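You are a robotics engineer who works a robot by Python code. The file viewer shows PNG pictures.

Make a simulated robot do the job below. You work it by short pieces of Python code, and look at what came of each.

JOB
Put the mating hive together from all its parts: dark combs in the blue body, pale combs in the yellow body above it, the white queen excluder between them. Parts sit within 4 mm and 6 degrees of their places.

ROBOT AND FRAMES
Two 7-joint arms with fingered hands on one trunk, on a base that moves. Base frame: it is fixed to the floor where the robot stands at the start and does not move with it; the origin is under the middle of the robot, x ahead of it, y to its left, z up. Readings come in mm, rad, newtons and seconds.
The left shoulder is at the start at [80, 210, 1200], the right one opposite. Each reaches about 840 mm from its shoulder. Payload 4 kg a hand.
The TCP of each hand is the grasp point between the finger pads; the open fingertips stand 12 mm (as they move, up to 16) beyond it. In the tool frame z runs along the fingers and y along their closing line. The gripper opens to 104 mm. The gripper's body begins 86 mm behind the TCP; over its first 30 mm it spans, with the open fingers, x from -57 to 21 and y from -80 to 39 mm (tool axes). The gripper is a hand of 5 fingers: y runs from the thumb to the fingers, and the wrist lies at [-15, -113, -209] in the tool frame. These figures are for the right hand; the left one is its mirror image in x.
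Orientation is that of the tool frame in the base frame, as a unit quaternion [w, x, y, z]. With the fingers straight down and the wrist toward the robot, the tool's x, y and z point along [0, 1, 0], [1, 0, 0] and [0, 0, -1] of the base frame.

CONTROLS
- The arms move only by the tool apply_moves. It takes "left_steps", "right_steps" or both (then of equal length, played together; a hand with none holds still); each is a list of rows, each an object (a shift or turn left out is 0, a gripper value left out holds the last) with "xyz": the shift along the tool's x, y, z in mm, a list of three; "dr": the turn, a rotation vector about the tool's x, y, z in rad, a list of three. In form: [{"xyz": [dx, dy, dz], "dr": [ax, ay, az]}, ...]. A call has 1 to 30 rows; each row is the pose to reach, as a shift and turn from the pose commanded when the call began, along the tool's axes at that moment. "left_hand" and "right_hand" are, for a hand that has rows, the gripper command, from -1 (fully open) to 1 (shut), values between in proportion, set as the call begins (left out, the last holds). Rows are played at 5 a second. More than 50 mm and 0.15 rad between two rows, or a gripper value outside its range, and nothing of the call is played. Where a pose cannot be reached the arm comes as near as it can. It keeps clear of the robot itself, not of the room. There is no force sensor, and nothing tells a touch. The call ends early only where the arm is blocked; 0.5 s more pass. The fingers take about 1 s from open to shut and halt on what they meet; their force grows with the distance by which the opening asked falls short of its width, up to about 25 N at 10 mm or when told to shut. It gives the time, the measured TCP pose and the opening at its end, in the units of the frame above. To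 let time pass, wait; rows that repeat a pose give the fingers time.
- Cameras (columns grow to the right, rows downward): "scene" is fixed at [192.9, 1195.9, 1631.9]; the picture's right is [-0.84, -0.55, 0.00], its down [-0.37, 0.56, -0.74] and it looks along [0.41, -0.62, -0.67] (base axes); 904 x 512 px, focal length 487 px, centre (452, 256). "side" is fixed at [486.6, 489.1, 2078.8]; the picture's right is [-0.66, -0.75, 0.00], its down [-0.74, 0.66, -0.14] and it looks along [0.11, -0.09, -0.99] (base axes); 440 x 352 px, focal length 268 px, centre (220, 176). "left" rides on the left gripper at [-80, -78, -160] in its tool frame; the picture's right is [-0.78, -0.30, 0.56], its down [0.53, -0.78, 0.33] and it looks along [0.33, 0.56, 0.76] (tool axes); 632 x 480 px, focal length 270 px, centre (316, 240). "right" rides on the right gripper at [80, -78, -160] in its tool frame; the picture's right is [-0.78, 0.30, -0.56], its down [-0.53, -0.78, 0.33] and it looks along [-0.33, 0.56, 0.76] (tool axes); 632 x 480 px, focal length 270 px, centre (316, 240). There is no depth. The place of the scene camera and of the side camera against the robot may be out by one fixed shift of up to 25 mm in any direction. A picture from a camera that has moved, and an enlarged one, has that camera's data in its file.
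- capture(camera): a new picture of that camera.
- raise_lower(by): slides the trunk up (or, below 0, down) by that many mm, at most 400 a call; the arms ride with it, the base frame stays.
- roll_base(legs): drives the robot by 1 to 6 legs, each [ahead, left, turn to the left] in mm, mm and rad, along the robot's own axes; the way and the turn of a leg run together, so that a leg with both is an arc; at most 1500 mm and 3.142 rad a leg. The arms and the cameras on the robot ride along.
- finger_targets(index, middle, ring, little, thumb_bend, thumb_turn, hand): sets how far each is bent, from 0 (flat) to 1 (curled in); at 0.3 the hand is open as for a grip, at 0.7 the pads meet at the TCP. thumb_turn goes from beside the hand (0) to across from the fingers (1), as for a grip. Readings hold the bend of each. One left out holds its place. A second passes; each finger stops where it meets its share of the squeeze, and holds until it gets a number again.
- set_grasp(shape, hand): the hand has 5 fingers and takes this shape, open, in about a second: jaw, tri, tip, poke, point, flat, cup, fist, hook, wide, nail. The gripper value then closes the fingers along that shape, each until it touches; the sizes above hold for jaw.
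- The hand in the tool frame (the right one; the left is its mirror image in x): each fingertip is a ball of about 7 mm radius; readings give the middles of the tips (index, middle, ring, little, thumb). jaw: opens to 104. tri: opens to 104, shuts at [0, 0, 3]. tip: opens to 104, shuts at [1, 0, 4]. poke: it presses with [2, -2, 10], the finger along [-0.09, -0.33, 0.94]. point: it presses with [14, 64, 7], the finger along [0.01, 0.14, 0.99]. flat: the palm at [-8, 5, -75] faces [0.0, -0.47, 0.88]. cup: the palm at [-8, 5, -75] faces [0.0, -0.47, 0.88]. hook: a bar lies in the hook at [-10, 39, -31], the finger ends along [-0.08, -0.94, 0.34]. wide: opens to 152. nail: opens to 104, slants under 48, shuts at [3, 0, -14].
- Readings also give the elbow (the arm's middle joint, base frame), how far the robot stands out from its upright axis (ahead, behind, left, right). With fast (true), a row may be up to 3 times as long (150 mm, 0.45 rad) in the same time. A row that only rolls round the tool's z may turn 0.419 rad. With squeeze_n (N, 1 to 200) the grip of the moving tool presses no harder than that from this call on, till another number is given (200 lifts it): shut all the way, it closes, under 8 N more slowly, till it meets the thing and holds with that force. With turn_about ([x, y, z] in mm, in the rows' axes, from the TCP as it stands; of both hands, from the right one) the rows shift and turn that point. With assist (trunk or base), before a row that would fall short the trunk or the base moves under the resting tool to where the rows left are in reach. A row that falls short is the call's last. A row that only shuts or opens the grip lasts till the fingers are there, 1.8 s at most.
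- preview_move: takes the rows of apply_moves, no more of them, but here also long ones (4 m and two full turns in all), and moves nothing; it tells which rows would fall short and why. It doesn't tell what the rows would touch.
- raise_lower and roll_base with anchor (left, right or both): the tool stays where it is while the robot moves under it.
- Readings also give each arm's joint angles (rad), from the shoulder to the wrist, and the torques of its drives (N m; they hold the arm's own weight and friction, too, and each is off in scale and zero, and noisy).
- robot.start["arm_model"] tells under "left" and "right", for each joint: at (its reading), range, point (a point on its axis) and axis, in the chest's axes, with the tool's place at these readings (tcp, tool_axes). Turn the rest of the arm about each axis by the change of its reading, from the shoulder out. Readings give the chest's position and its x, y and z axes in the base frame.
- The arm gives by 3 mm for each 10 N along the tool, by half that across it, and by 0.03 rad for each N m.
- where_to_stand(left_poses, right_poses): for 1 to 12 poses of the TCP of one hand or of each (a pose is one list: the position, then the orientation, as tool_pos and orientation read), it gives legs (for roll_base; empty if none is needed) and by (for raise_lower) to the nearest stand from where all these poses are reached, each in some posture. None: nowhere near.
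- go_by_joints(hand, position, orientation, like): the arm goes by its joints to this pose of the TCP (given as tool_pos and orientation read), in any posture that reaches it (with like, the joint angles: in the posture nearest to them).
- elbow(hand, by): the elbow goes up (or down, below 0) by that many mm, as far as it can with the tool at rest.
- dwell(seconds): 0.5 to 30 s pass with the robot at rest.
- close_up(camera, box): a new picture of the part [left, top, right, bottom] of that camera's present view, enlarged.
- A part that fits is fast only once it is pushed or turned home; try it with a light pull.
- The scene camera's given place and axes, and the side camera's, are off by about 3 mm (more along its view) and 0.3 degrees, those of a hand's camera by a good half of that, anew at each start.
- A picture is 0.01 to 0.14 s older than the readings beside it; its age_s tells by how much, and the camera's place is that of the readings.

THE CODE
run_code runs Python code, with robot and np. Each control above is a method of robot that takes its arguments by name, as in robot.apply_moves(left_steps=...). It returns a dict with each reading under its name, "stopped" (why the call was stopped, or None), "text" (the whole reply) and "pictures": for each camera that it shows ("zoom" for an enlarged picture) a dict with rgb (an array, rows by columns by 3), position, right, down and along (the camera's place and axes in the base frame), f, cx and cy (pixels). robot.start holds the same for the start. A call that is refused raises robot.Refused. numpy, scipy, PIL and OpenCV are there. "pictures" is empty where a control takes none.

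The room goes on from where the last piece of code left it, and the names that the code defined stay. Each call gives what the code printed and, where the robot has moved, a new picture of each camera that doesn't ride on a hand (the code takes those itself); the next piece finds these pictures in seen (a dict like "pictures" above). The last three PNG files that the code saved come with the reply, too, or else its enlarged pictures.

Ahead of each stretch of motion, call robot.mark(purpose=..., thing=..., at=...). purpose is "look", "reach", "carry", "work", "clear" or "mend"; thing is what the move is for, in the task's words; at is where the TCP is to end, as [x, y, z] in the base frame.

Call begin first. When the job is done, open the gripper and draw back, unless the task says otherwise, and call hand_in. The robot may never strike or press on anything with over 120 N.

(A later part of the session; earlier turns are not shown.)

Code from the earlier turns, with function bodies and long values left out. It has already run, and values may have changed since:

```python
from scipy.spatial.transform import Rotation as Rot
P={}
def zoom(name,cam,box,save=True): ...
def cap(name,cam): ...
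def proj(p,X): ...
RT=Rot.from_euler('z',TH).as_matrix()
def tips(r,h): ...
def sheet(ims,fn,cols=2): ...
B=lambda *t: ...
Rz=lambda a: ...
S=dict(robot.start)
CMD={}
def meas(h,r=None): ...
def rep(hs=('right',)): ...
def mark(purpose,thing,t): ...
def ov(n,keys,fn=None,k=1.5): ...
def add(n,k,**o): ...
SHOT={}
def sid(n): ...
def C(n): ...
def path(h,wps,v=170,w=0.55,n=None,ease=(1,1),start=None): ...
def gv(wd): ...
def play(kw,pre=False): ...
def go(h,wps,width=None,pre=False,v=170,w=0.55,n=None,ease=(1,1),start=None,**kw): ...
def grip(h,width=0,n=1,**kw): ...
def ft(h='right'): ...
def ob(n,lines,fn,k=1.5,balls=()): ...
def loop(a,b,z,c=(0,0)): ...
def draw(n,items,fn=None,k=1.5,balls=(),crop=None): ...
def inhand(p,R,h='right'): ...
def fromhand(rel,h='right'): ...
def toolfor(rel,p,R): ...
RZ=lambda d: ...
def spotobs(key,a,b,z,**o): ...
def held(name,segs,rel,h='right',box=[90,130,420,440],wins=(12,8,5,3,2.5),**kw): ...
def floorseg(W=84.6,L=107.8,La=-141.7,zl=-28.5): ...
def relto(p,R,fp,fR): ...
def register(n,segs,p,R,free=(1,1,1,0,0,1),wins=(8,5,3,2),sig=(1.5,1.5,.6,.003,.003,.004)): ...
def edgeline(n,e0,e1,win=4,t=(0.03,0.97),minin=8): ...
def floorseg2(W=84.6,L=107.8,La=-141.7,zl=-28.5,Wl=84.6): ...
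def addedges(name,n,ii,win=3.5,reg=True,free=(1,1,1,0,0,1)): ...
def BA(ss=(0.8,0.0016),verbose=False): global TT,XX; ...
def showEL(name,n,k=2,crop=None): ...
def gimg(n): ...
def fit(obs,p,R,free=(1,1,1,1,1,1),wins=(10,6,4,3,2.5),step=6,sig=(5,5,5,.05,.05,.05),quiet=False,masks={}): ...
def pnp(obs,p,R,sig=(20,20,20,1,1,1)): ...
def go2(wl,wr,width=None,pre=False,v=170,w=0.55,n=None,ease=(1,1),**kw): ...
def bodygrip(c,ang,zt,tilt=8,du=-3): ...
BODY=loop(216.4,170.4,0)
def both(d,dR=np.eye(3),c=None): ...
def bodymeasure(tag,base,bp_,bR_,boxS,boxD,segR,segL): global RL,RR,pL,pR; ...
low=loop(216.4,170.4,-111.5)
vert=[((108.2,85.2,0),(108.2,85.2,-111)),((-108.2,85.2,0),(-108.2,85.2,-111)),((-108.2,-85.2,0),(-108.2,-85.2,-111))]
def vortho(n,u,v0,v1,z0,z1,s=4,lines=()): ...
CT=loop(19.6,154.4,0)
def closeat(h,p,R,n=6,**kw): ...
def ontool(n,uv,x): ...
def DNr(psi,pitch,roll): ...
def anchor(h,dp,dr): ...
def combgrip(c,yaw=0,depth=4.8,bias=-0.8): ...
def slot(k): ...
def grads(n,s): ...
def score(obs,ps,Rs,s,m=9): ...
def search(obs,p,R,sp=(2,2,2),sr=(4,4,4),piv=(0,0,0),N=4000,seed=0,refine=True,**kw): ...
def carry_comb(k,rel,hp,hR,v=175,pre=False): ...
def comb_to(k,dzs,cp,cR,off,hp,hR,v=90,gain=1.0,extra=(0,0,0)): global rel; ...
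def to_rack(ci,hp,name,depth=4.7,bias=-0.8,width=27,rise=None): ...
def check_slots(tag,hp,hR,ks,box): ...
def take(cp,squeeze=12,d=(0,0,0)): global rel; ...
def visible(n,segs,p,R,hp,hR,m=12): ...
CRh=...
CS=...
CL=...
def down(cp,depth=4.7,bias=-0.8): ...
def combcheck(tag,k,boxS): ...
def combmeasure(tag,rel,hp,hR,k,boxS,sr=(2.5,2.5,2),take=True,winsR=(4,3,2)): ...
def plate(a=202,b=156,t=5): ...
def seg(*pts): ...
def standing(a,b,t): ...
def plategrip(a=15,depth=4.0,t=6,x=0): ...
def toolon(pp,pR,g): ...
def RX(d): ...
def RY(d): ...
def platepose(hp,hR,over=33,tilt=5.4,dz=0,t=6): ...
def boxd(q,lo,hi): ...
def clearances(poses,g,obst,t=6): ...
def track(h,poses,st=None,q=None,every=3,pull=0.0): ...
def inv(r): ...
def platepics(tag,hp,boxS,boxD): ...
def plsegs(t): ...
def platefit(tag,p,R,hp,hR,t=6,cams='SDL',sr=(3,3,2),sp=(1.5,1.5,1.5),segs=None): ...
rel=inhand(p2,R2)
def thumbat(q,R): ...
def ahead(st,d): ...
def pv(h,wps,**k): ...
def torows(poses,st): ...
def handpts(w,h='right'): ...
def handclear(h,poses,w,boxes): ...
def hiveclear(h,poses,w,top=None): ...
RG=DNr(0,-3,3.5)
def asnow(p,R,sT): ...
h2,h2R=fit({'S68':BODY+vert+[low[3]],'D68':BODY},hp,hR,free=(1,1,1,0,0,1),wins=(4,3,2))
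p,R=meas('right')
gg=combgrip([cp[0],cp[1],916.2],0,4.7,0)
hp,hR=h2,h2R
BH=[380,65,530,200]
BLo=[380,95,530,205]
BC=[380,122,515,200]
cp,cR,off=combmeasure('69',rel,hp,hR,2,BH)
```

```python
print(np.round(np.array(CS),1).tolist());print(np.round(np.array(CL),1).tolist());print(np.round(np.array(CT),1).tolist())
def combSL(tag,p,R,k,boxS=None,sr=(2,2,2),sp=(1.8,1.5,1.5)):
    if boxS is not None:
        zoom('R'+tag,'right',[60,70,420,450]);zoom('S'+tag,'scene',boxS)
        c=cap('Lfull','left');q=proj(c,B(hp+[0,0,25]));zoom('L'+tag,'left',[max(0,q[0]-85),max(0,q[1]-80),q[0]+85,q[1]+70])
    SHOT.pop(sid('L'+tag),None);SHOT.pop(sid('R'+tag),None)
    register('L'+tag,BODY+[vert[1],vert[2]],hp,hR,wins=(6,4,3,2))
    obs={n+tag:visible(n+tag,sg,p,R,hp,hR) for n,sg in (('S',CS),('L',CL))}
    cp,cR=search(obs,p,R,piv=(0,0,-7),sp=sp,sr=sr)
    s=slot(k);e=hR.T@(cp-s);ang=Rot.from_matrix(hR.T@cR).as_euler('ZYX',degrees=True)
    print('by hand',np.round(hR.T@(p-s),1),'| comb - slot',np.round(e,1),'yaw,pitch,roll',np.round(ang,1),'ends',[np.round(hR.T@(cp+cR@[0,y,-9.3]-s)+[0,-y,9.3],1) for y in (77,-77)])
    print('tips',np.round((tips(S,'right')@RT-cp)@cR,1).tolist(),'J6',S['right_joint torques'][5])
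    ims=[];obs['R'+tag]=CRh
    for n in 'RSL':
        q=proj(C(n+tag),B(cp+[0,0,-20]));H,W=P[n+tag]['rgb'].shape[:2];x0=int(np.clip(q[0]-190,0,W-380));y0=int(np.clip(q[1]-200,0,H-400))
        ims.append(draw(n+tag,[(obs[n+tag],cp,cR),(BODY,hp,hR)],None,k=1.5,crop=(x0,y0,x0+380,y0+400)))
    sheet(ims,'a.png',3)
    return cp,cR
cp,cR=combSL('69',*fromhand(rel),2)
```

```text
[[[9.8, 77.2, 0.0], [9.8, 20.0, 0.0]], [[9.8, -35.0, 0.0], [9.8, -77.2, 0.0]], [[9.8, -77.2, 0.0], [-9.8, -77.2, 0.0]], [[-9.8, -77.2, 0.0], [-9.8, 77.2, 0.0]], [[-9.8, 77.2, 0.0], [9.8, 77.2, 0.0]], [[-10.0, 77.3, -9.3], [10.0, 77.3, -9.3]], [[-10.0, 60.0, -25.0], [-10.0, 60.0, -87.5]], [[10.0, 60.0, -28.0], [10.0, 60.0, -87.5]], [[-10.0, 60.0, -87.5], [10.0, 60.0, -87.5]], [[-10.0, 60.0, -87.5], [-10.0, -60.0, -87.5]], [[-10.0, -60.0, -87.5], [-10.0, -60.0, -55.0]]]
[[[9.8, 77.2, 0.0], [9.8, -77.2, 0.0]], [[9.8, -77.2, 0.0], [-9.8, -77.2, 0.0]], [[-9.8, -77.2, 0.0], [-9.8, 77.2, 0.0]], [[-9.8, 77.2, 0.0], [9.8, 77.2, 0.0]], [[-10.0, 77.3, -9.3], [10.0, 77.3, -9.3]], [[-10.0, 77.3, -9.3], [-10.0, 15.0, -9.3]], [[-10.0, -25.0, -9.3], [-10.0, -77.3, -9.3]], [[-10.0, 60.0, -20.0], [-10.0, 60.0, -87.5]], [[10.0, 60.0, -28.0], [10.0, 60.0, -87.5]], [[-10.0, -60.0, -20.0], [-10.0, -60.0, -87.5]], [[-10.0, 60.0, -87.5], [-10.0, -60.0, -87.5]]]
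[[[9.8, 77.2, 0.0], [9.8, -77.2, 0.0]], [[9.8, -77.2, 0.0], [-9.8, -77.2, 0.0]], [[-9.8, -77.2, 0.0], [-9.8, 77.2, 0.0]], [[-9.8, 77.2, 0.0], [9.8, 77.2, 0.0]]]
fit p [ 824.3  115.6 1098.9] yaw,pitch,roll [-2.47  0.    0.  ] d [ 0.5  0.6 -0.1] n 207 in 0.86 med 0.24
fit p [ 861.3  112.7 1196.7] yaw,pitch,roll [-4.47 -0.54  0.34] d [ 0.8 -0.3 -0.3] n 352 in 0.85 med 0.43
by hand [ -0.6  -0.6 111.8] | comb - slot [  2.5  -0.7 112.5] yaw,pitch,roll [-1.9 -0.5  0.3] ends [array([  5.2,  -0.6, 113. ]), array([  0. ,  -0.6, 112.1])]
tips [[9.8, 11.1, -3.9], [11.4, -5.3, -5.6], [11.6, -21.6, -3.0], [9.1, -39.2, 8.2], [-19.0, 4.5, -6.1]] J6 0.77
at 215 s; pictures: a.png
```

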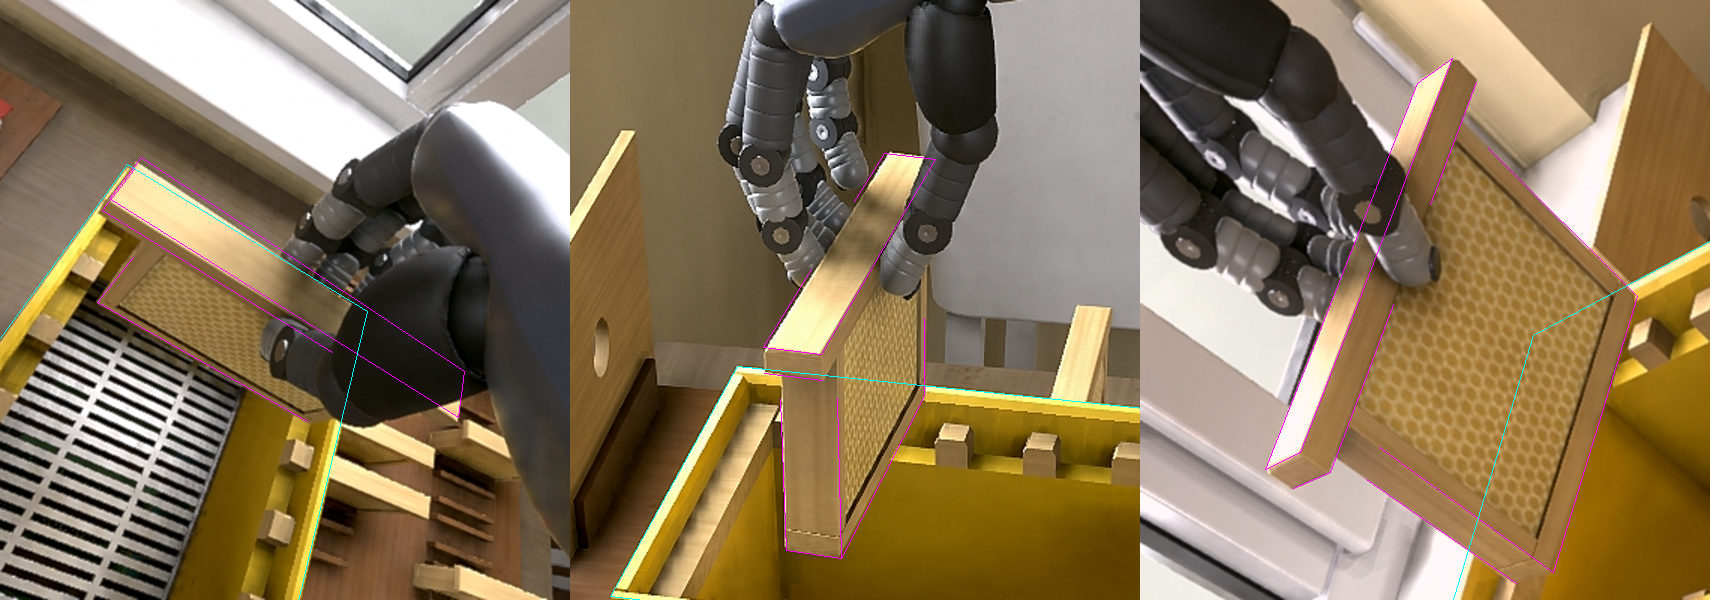

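```python
Z3=np.zeros(3)
comb_to(2,[92,29],cp,cR,Z3,hp,hR); rep(['right'])
cp,cR=combSL('70',*fromhand(rel),2,BLo,sr=(1,1,1))
```

```text
rows 7
t 216.9 stopped None stand [ 315.1   -5.2   14.7 1463.3]
  right [ 857.5  117.7 1110.7] x [-0.017  0.998  0.057] y [0.997 0.013 0.08 ] z [ 0.079  0.059 -0.995] w 14.0 
    q [-0.394, 0.485, -0.185, 1.443, -0.394, -1.374, 0.808] elbow [ 546.9 -120.6 1191.7]
    meas-cmd [-0.7 -0.4 -1.6] [-0.001 -0.004  0.003]
fit p [ 824.2  115.6 1098.8] yaw,pitch,roll [-2.46  0.    0.  ] d [ 0.4  0.6 -0.2] n 213 in 0.85 med 0.25
fit p [ 859.3  113.4 1112.9] yaw,pitch,roll [-3.04 -0.29 -1.14] d [ 0.4 -0.4 -0.3] n 233 in 0.84 med 0.45
by hand [ 1.8 -0.3 28.2] | comb - slot [ 0.5  0.  28.6] yaw,pitch,roll [-0.5 -0.3 -1.1] ends [array([ 1.2, -0.2, 27.1]), array([-0.1, -0.2, 30.2])]
tips [[11.0, 11.0, -4.1], [12.7, -5.4, -6.1], [12.5, -22.9, -3.7], [10.7, -39.5, 7.0], [-17.8, 4.1, -6.4]] J6 0.84
at 217 s; pictures: scene, side, a.png
```

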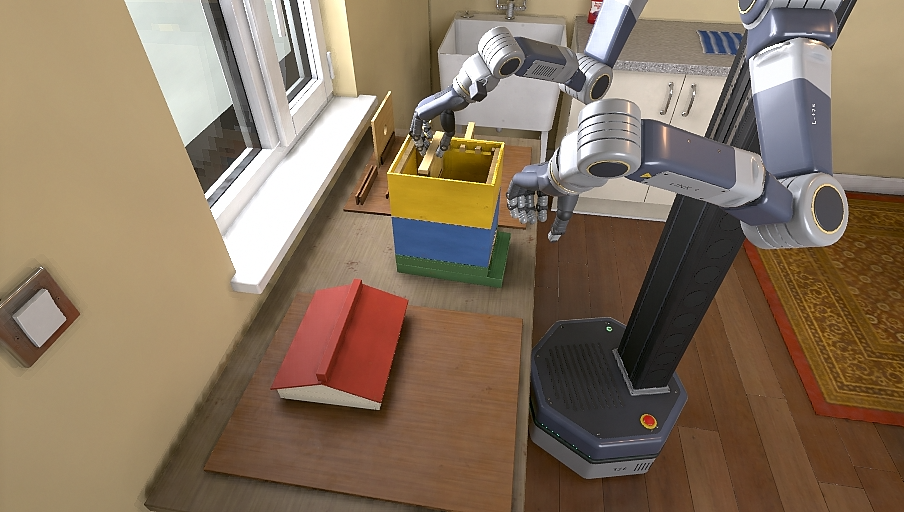

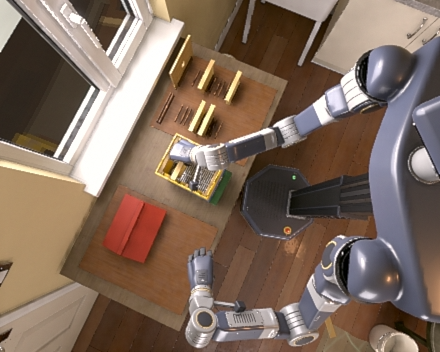

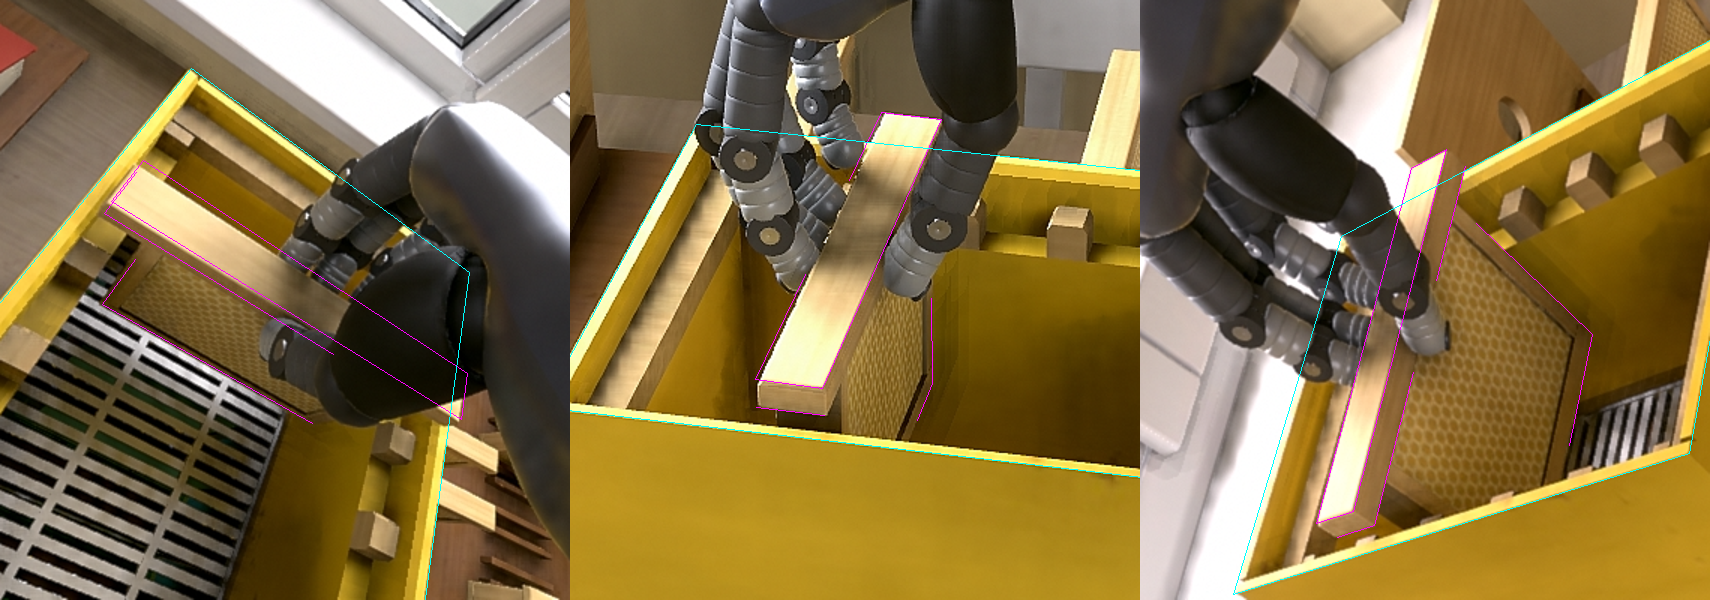

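```python
rel=inhand(cp,cR);p,R=CMD['right'];go('right',[(p+[-0.4,0,-27.8],RZ(0.4)@R)],v=50,start=CMD['right']);rep(['right'])
cp,cR=combSL('71',*fromhand(rel),2,BLo,sr=(1,1,1))
```

```text
rows 5
t 218.2 stopped None stand [ 315.1   -5.2   14.7 1463.3]
  right [ 856.   117.5 1083.2] x [-0.017  0.998  0.057] y [0.997 0.013 0.08 ] z [ 0.079  0.059 -0.995] w 13.6 
    q [-0.393, 0.452, -0.187, 1.393, -0.408, -1.295, 0.845] elbow [ 534.4 -125.8 1187.3]
    meas-cmd [-1.7 -0.6 -1.3] [-0.001 -0.004 -0.004]
fit p [ 824.   115.8 1098.9] yaw,pitch,roll [-2.48  0.    0.  ] d [ 0.2  0.8 -0.1] n 218 in 0.83 med 0.24
fit p [ 858.5  114.2 1085.6] yaw,pitch,roll [-2.61 -0.07 -1.07] d [ 0.1 -0.3 -0. ] n 157 in 0.82 med 0.48
by hand [-0.9 -0.3  1.1] | comb - slot [-0.3  0.7  1.4] yaw,pitch,roll [-0.1 -0.1 -1.1] ends [array([-0.2,  0.5, -0.1]), array([-0.4,  0.6,  2.8])]
tips [[10.5, 9.9, -4.3], [12.1, -6.5, -6.3], [11.7, -24.0, -3.9], [9.8, -40.6, 6.8], [-18.4, 3.3, -6.7]] J6 0.76
at 218 s; pictures: scene, side, a.png
```

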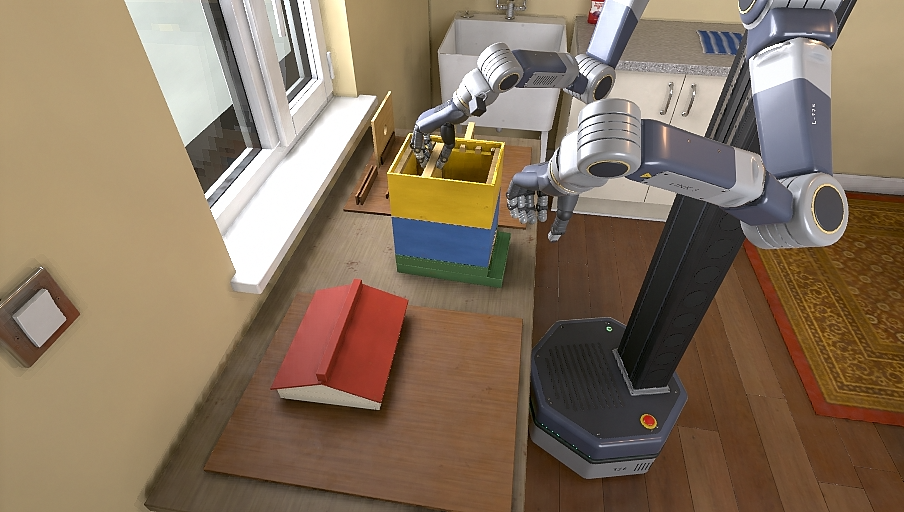

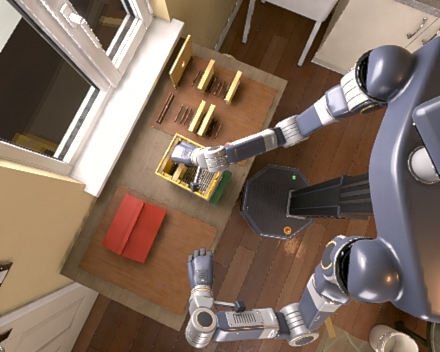

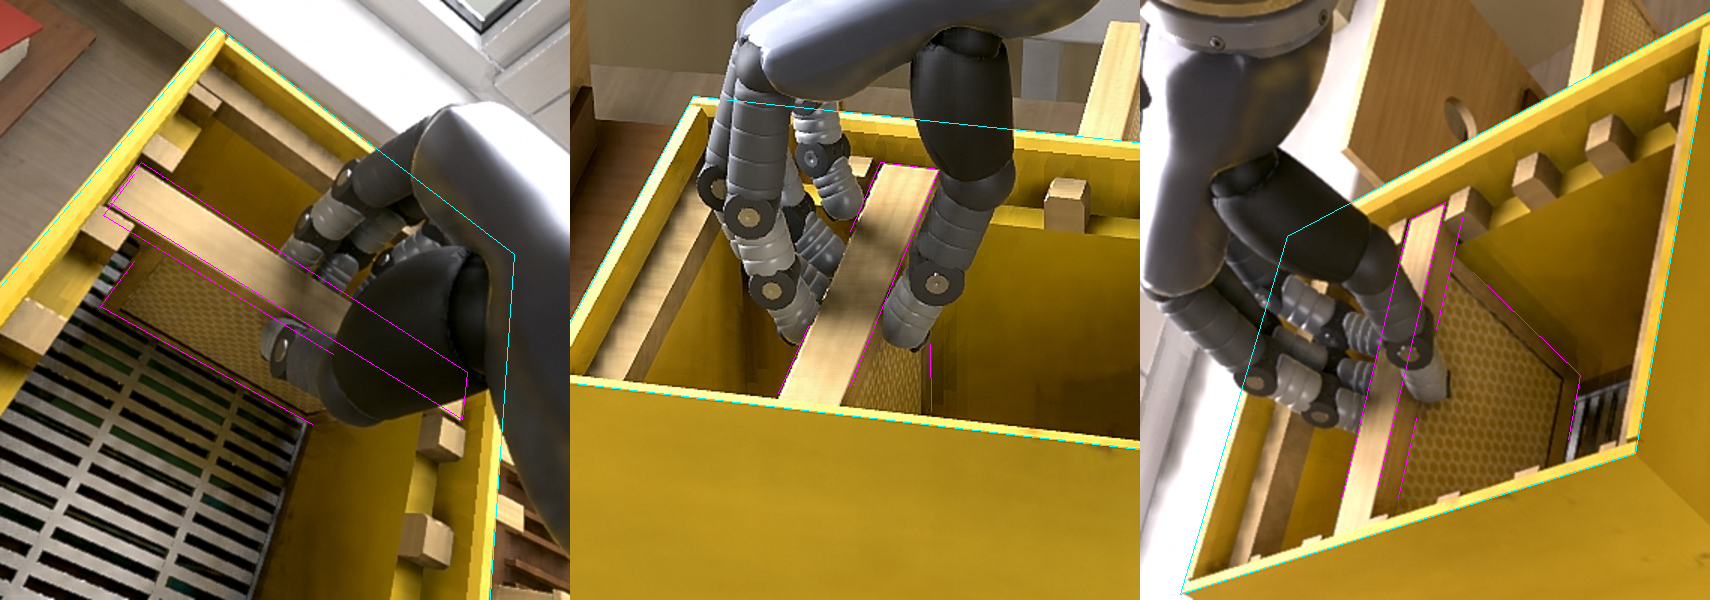

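```python
mark('clear','pale comb 1',meas('right')[0]+[0,0,40]); grip('right',width=29,n=1)
cp,cR=to_rack(9,hp,'pale comb 2',depth=4.7,bias=0,width=None)
check_slots('72',hp,hR,[2],BC)
```

```text
rows 16
t 223.7 stopped None stand [ 315.1   -5.2   14.7 1462.9]
  right [ 977.5 -324.7  948.7] x [-0.005  0.998  0.057] y [0.999 0.002 0.051] z [ 0.051  0.057 -0.997] w 27.0 
    q [0.536, 0.555, 0.202, 0.803, 0.354, -0.768, -0.658] elbow [ 579.9 -224.6 1197.2]
    meas-cmd [ 2.2 -1.1  0.9] [-0.005 -0.003 -0.002]
fit p [ 971.5 -324.7  916.3] yaw,pitch,roll [-0.04 -0.01 -0.01] d [0.  0.2 0. ] n 88 in 0.83 med 0.62
at 224 s; pictures: scene, side, d.png, e.png
```

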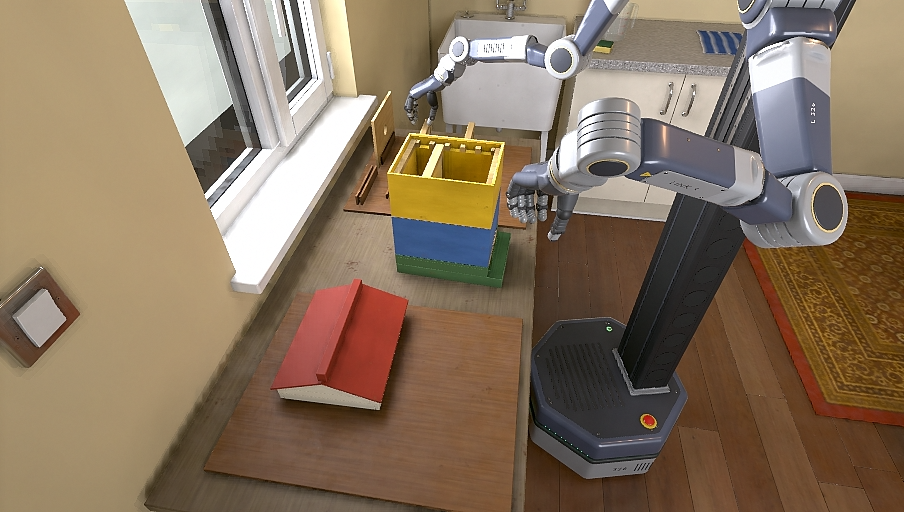

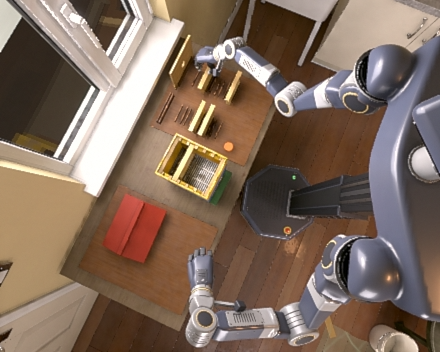

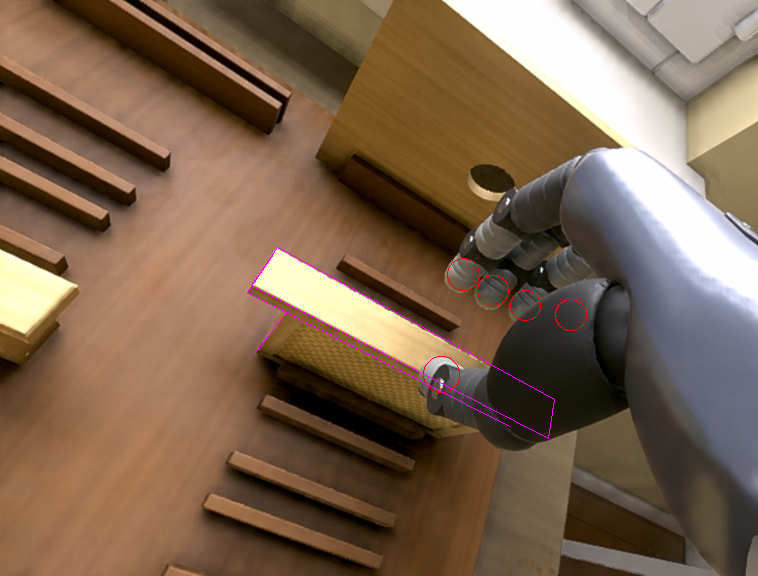

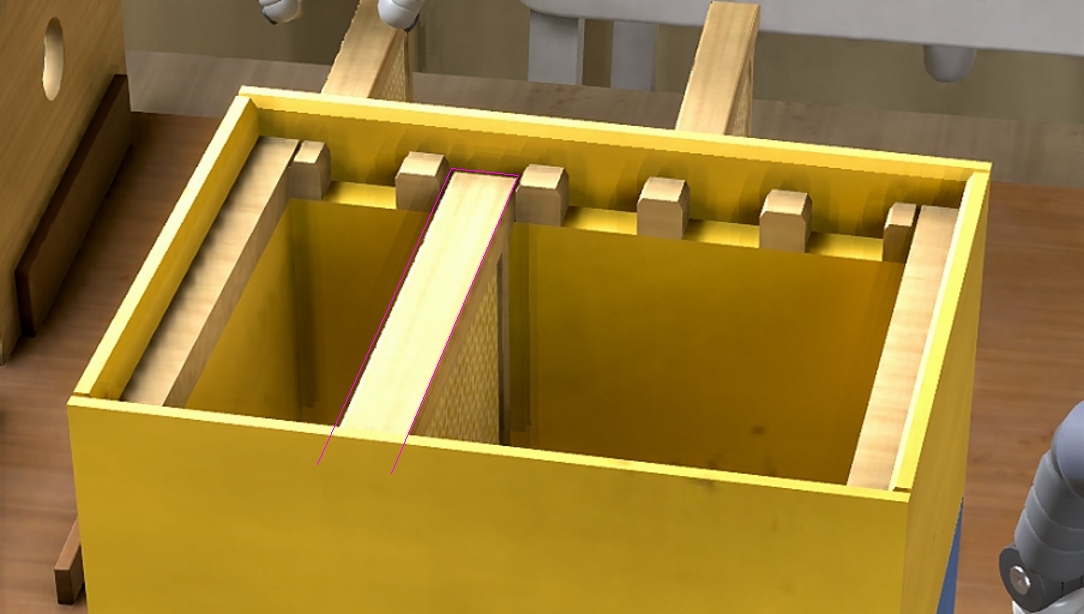

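```python
e=down(cp,depth=4.7,bias=0)
```

```text
rows 5
t 225.0 stopped None stand [ 315.1   -5.2   14.7 1462.9]
  right [ 971.2 -323.8  914.3] x [-0.005  0.998  0.057] y [0.999 0.002 0.051] z [ 0.051  0.057 -0.997] w 27.0 
    q [0.546, 0.56, 0.208, 0.684, 0.408, -0.67, -0.738] elbow [ 582.4 -228.1 1198.9]
    meas-cmd [-0.  -1.2 -1.4] [-0.005 -0.003 -0.002]
  off target [-0.2 -0.4 -1.1] J6 0.69 tips [[20.5, 6.9, -4.5], [22.3, -9.8, -5.9], [22.1, -26.0, -2.0], [22.9, -43.4, 9.2], [-23.2, 0.7, -6.0]]
at 225 s; pictures: scene, side
```

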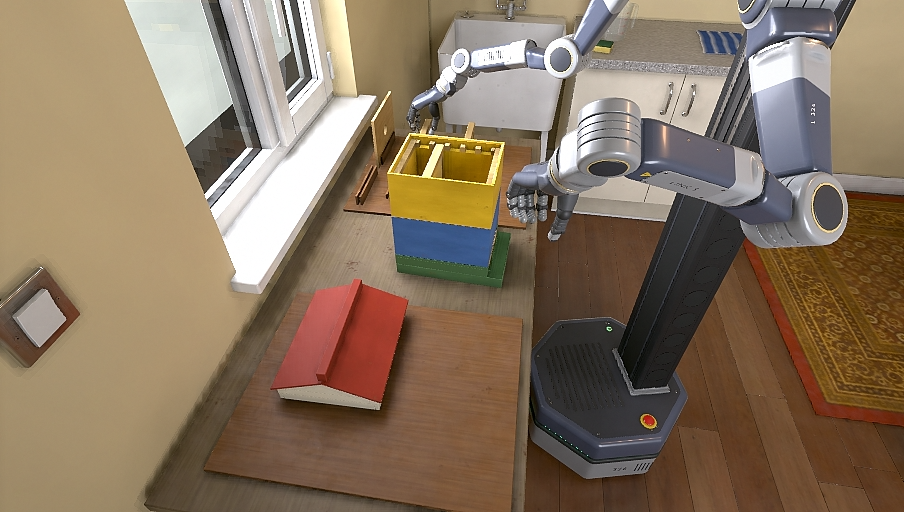

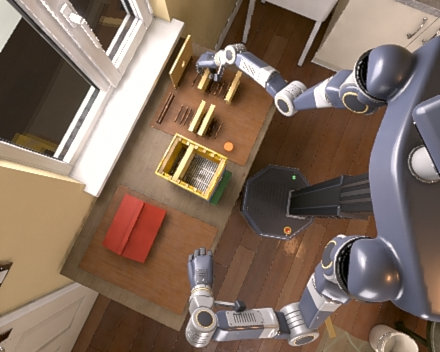

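```python
cp,cR=take(cp,10)
carry_comb(4,rel,hp,hR,pre=True)
```

```text
t 226.6 stopped None stand [ 315.1   -5.2   14.7 1462.9]
  right [ 971.1 -323.6  914.3] x [-0.008  0.999  0.054] y [0.999 0.005 0.051] z [ 0.051  0.054 -0.997] w 14.7 
    q [0.546, 0.559, 0.206, 0.684, 0.41, -0.67, -0.74] elbow [ 582.4 -228.1 1198.9]
    meas-cmd [-0.  -0.9 -1.4] [-0.008 -0.002  0.001]
fit p [ 968.9 -325.1  915.9] yaw,pitch,roll [-1.11  0.56 -0.35] d [ 0.  -0.1  0. ] n 82 in 0.88 med 0.23
  tips [[15.7, 8.4, -4.2], [15.8, -9.0, -5.7], [14.6, -26.1, -2.5], [12.3, -42.1, 8.2], [-14.4, 0.4, -5.7]]
clearance 10.1
rows 21
every row is in reach
right fingertips at the last pose, as now bent (base frame): [[681.0, 445.0, 1195.0], [688.0, 430.0, 1194.0], [694.0, 414.0, 1197.0], [698.0, 398.0, 1208.0], [656.0, 428.0, 1194.0]]
at 227 s; pictures: scene, side, d.png
```

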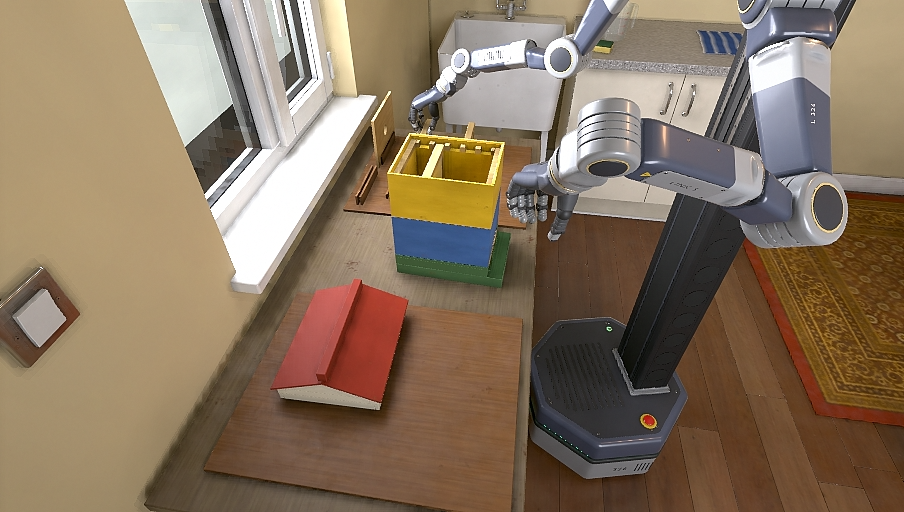

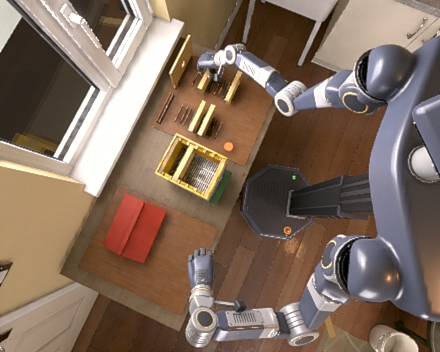

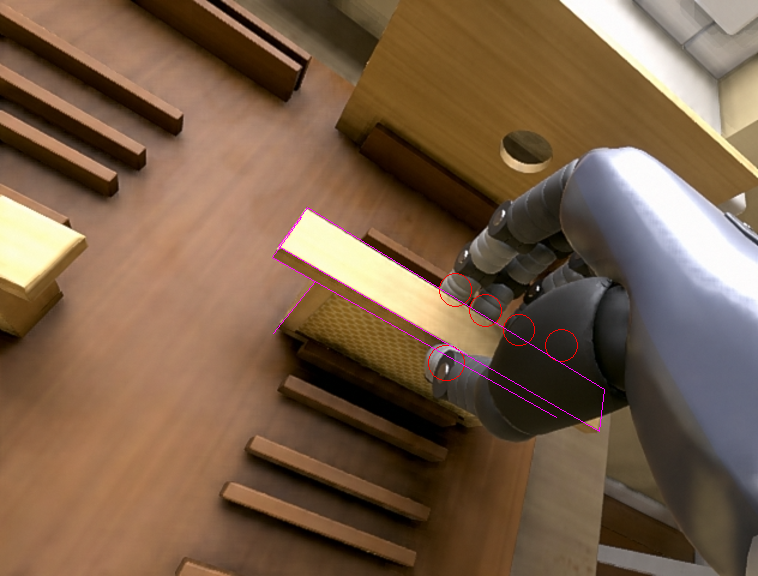

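```python
mark('carry','pale comb 2',toolfor(rel,slot(4),hR)[0]); carry_comb(4,rel,hp,hR); rep(['right'])
cp,cR=combSL('73',*fromhand(rel),4,[395,65,545,200])
```

```text
clearance 10.1
rows 21
t 232.0 stopped None stand [ 315.1   -5.2   14.7 1464.1]
  right [ 790.9  116.9 1195.9] x [0.016 0.998 0.063] y [ 0.998 -0.02   0.059] z [ 0.06   0.062 -0.996] w 12.9 
    q [-0.442, 0.543, -0.278, 1.721, -0.405, -1.761, 0.829] elbow [ 551.5 -108.2 1195.6]
    meas-cmd [-1.2  0.1 -2.9] [-0.005 -0.001  0.001]
fit p [ 824.1  115.8 1099. ] yaw,pitch,roll [-2.42  0.    0.  ] d [ 0.3  0.8 -0.1] n 184 in 0.87 med 0.26
fit p [ 791.9  113.1 1196.8] yaw,pitch,roll [-2.19 -1.99 -0.51] d [ 0.6 -0.6 -0.3] n 345 in 0.82 med 0.48
by hand [ -0.2  -1.1 113.2] | comb - slot [  3.2  -3.3 112.6] yaw,pitch,roll [ 0.4 -2.  -0.5] ends [array([  3.1,  -3.4, 111.9]), array([  4. ,  -3.4, 113.3])]
tips [[12.2, 10.5, -3.9], [13.2, -6.9, -5.4], [12.3, -22.7, -2.3], [9.0, -40.1, 8.0], [-18.5, 2.8, -4.1]] J6 0.63
at 232 s; pictures: scene, side, a.png
```

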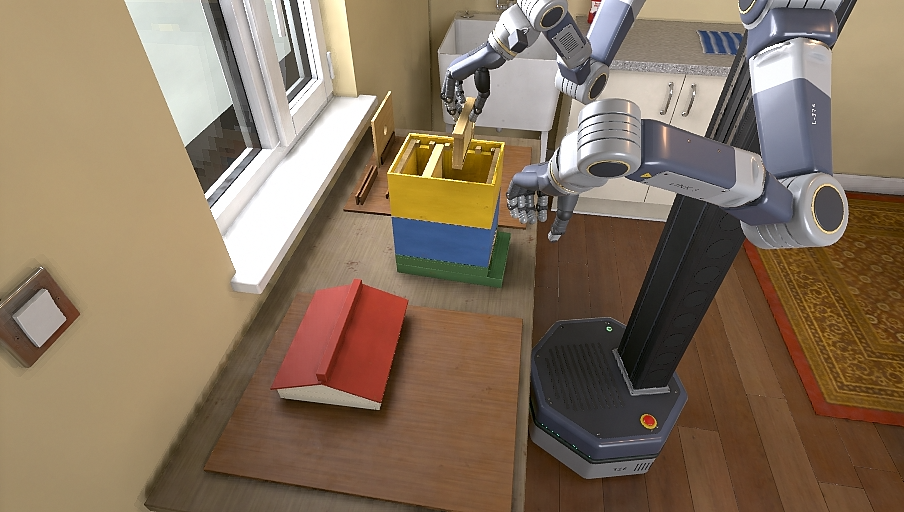

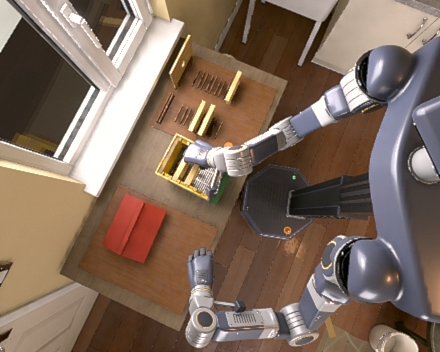

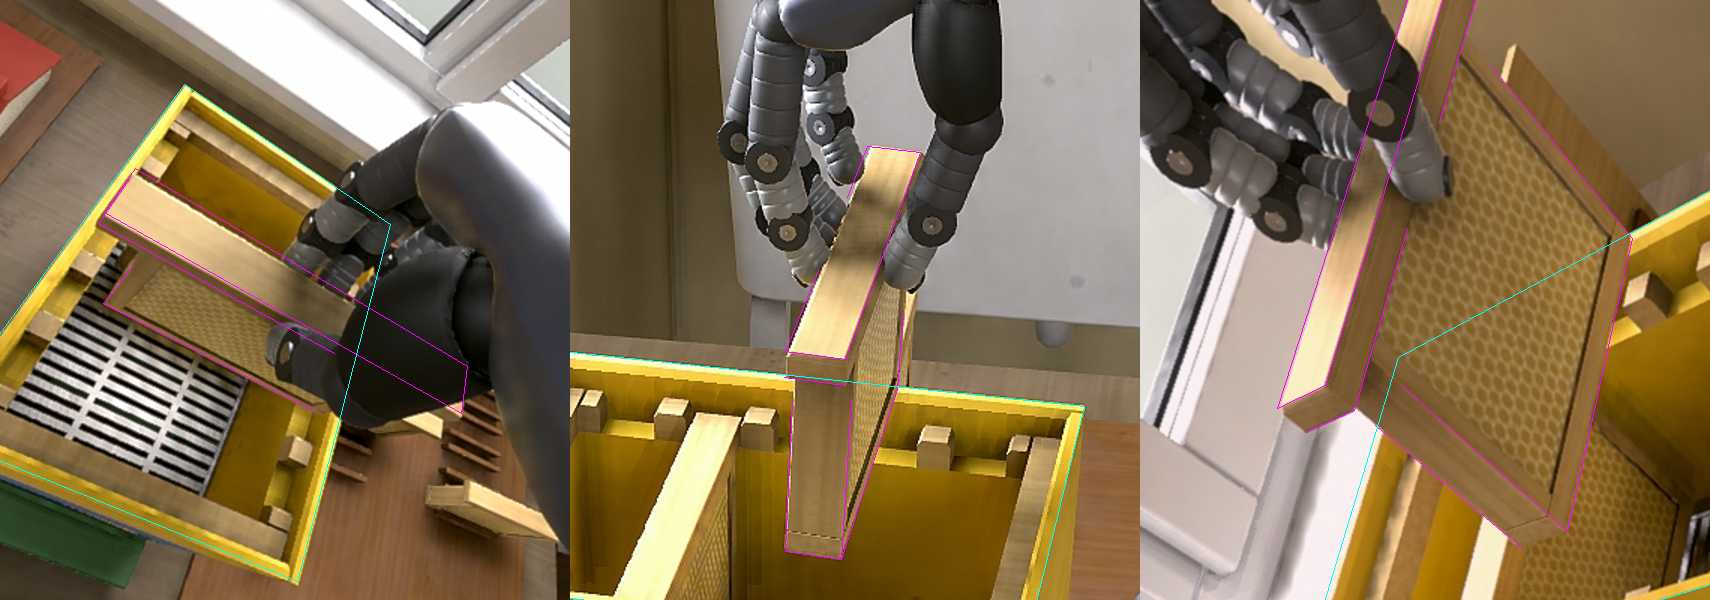

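```python
comb_to(4,[92,29],cp,cR,Z3,hp,hR); rep(['right'])
cp,cR=combSL('74',*fromhand(rel),4,[390,95,540,205],sr=(1,1,1))
```

```text
rows 7
t 234.0 stopped None stand [ 315.1   -5.2   14.7 1464.1]
  right [ 788.   120.2 1112.6] x [0.026 0.997 0.076] y [ 0.999 -0.028  0.024] z [ 0.026  0.075 -0.997] w 13.6 
    q [-0.436, 0.393, -0.274, 1.614, -0.408, -1.543, 0.935] elbow [ 525.6 -130.6 1179.9]
    meas-cmd [-1.  -0.5 -2.7] [-0.001 -0.    -0.   ]
fit p [ 824.3  115.3 1098.5] yaw,pitch,roll [-2.47  0.    0.  ] d [ 0.5  0.4 -0.5] n 220 in 0.88 med 0.3
fit p [ 788.4  116.8 1114.7] yaw,pitch,roll [-2.93  0.79  0.13] d [ 0.3 -0.6 -0.4] n 215 in 0.92 med 0.49
by hand [ 0.2 -0.1 29.2] | comb - slot [-0.4  0.2 30.5] yaw,pitch,roll [-0.4  0.8  0.1] ends [array([-0.1,  0.3, 30.7]), array([-1.1,  0.3, 30.3])]
tips [[12.9, 10.2, -5.1], [13.9, -7.2, -6.5], [13.1, -23.0, -3.4], [9.7, -40.4, 6.8], [-17.9, 2.3, -5.6]] J6 0.49
at 234 s; pictures: scene, side, a.png
```

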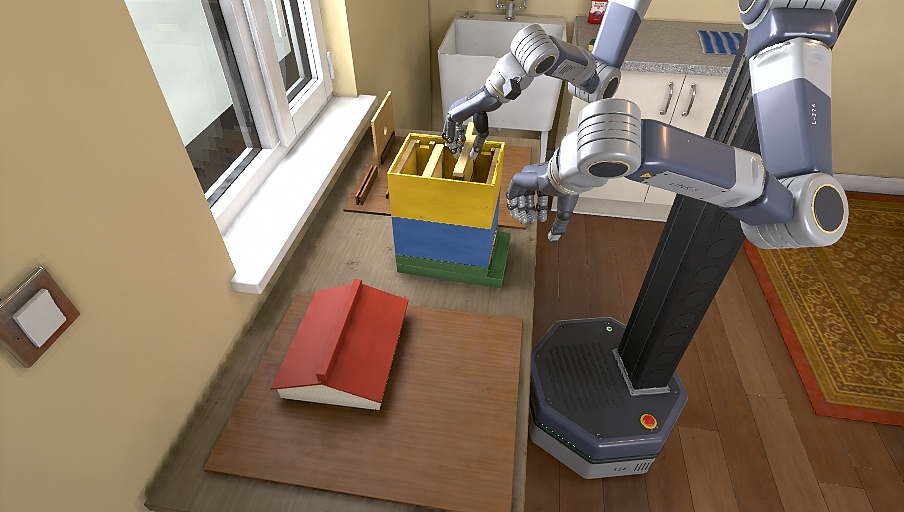

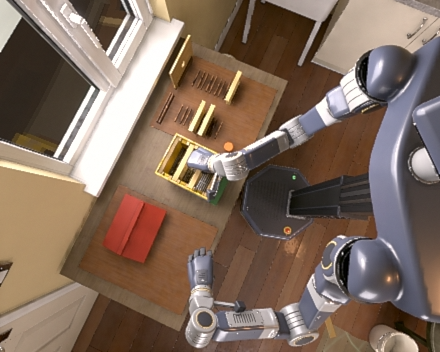

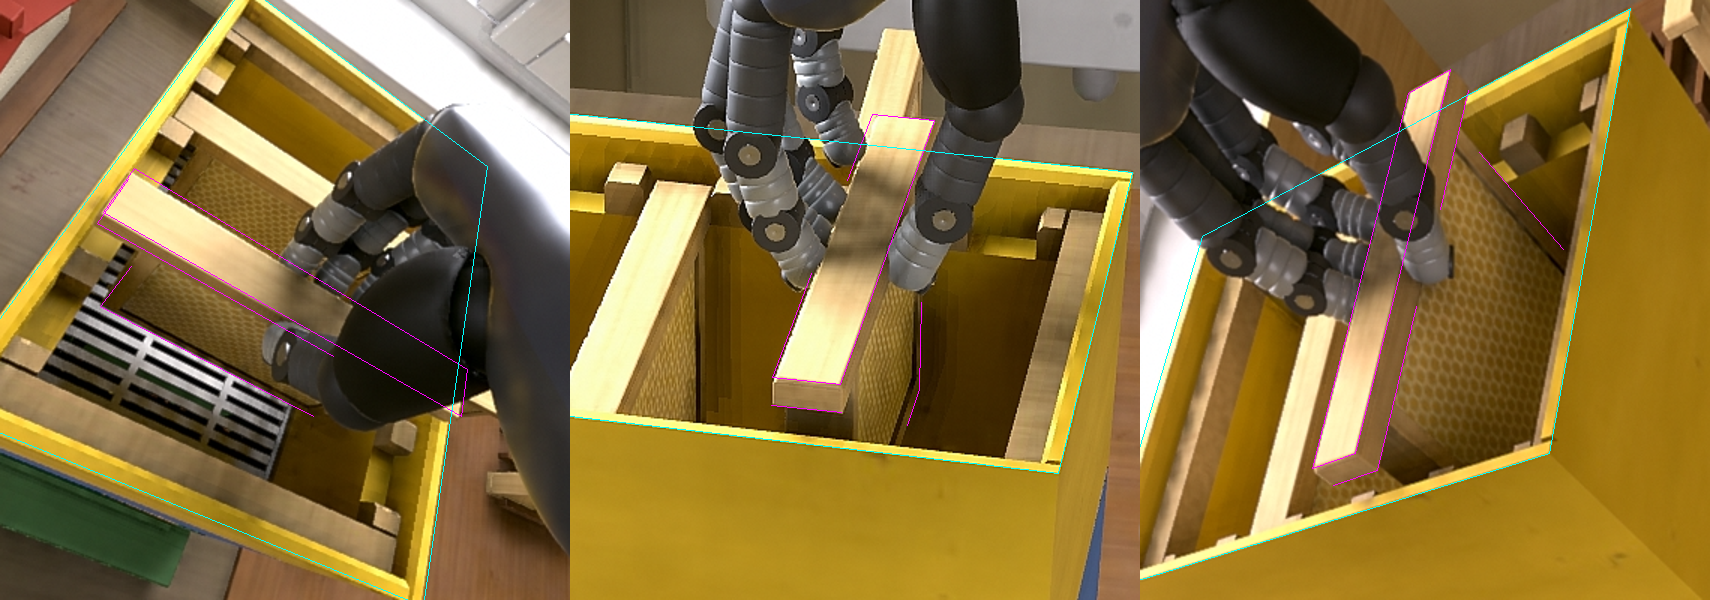

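```python
rel=inhand(cp,cR);p,R=CMD['right'];go('right',[(p+[0.6,-0.2,-29.6],RZ(0.3)@R)],v=50,start=CMD['right']);rep(['right'])
cp,cR=combSL('75',*fromhand(rel),4,[390,95,540,205],sr=(1,1,1))
```

```text
rows 5
t 235.5 stopped None stand [ 315.1   -5.2   14.7 1464.1]
  right [ 789.4  120.5 1084.5] x [0.026 0.997 0.076] y [ 0.999 -0.028  0.024] z [ 0.026  0.075 -0.997] w 13.6 
    q [-0.433, 0.353, -0.276, 1.559, -0.421, -1.457, 0.974] elbow [ 515.3 -140.1 1177.1]
    meas-cmd [-0.2  0.  -1.2] [-0.001 -0.    -0.005]
fit p [ 824.   115.4 1098.6] yaw,pitch,roll [-2.49  0.    0.  ] d [ 0.2  0.5 -0.4] n 221 in 0.86 med 0.26
fit p [ 788.8  118.2 1086. ] yaw,pitch,roll [-3.04  1.29 -0.07] d [ 0.  -0.3  0. ] n 145 in 0.85 med 0.43
by hand [1.  0.6 2.4] | comb - slot [-0.1  1.6  1.7] yaw,pitch,roll [-0.5  1.3 -0.1] ends [array([0.4, 1.6, 1.7]), array([-1. ,  1.6,  1.8])]
tips [[14.0, 9.2, -4.2], [15.1, -8.2, -5.7], [14.2, -24.0, -2.7], [10.8, -41.4, 7.4], [-16.7, 1.3, -5.1]] J6 0.66
at 235 s; pictures: scene, side, a.png
```

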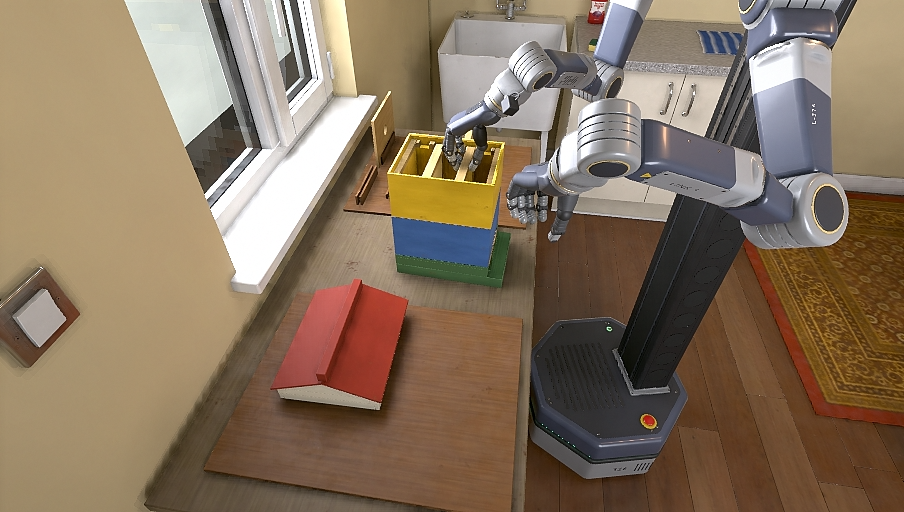

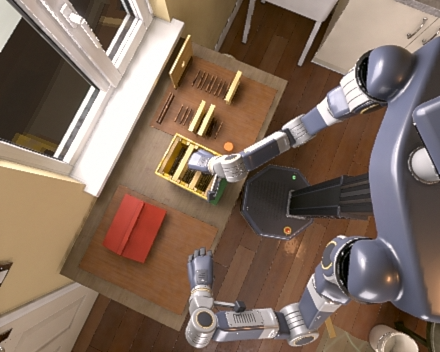

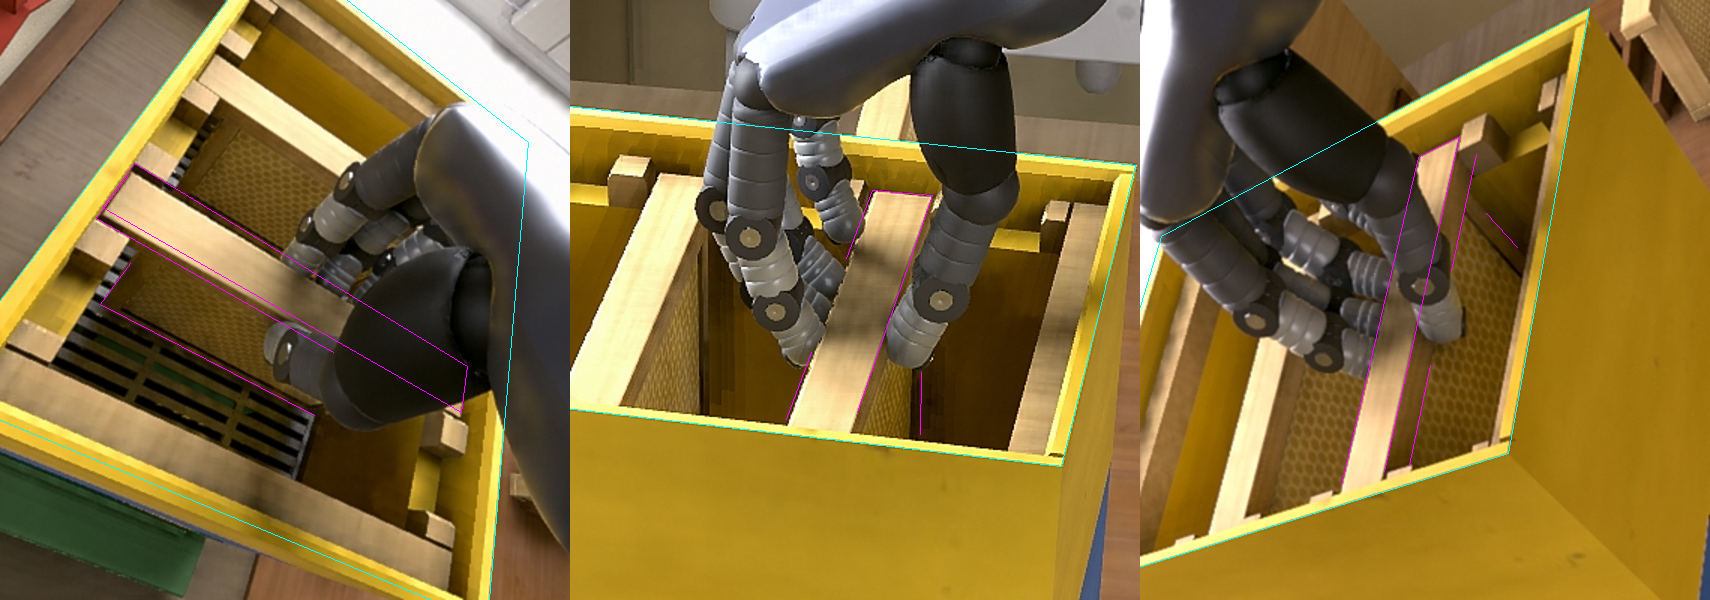

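```python
mark('clear','pale comb 2',meas('right')[0]+[0,0,40]); grip('right',width=28,n=1)
cp,cR=to_rack(3,hp,'pale comb 3',depth=4.7,bias=0,width=None)
check_slots('76',hp,hR,[2,4],BC)
```

```text
rows 13
t 240.1 stopped None stand [ 315.1   -5.2   14.7 1463.1]
  right [ 929.3 -125.2  947.6] x [-0.011  0.998  0.061] y [0.998 0.007 0.056] z [ 0.055  0.062 -0.997] w 26.6 
    q [0.126, 0.265, 0.038, 1.176, -0.017, -0.738, 0.108] elbow [ 503.4 -183.6 1169. ]
    meas-cmd [ 1.5 -0.8 -0.2] [-0.001 -0.003  0.002]
fit p [ 926.  -125.5  915.9] yaw,pitch,roll [ 0.02  0.   -0.03] d [ 0.1 -0.1  0. ] n 89 in 0.88 med 0.34
at 240 s; pictures: scene, side, d.png, e.png
```

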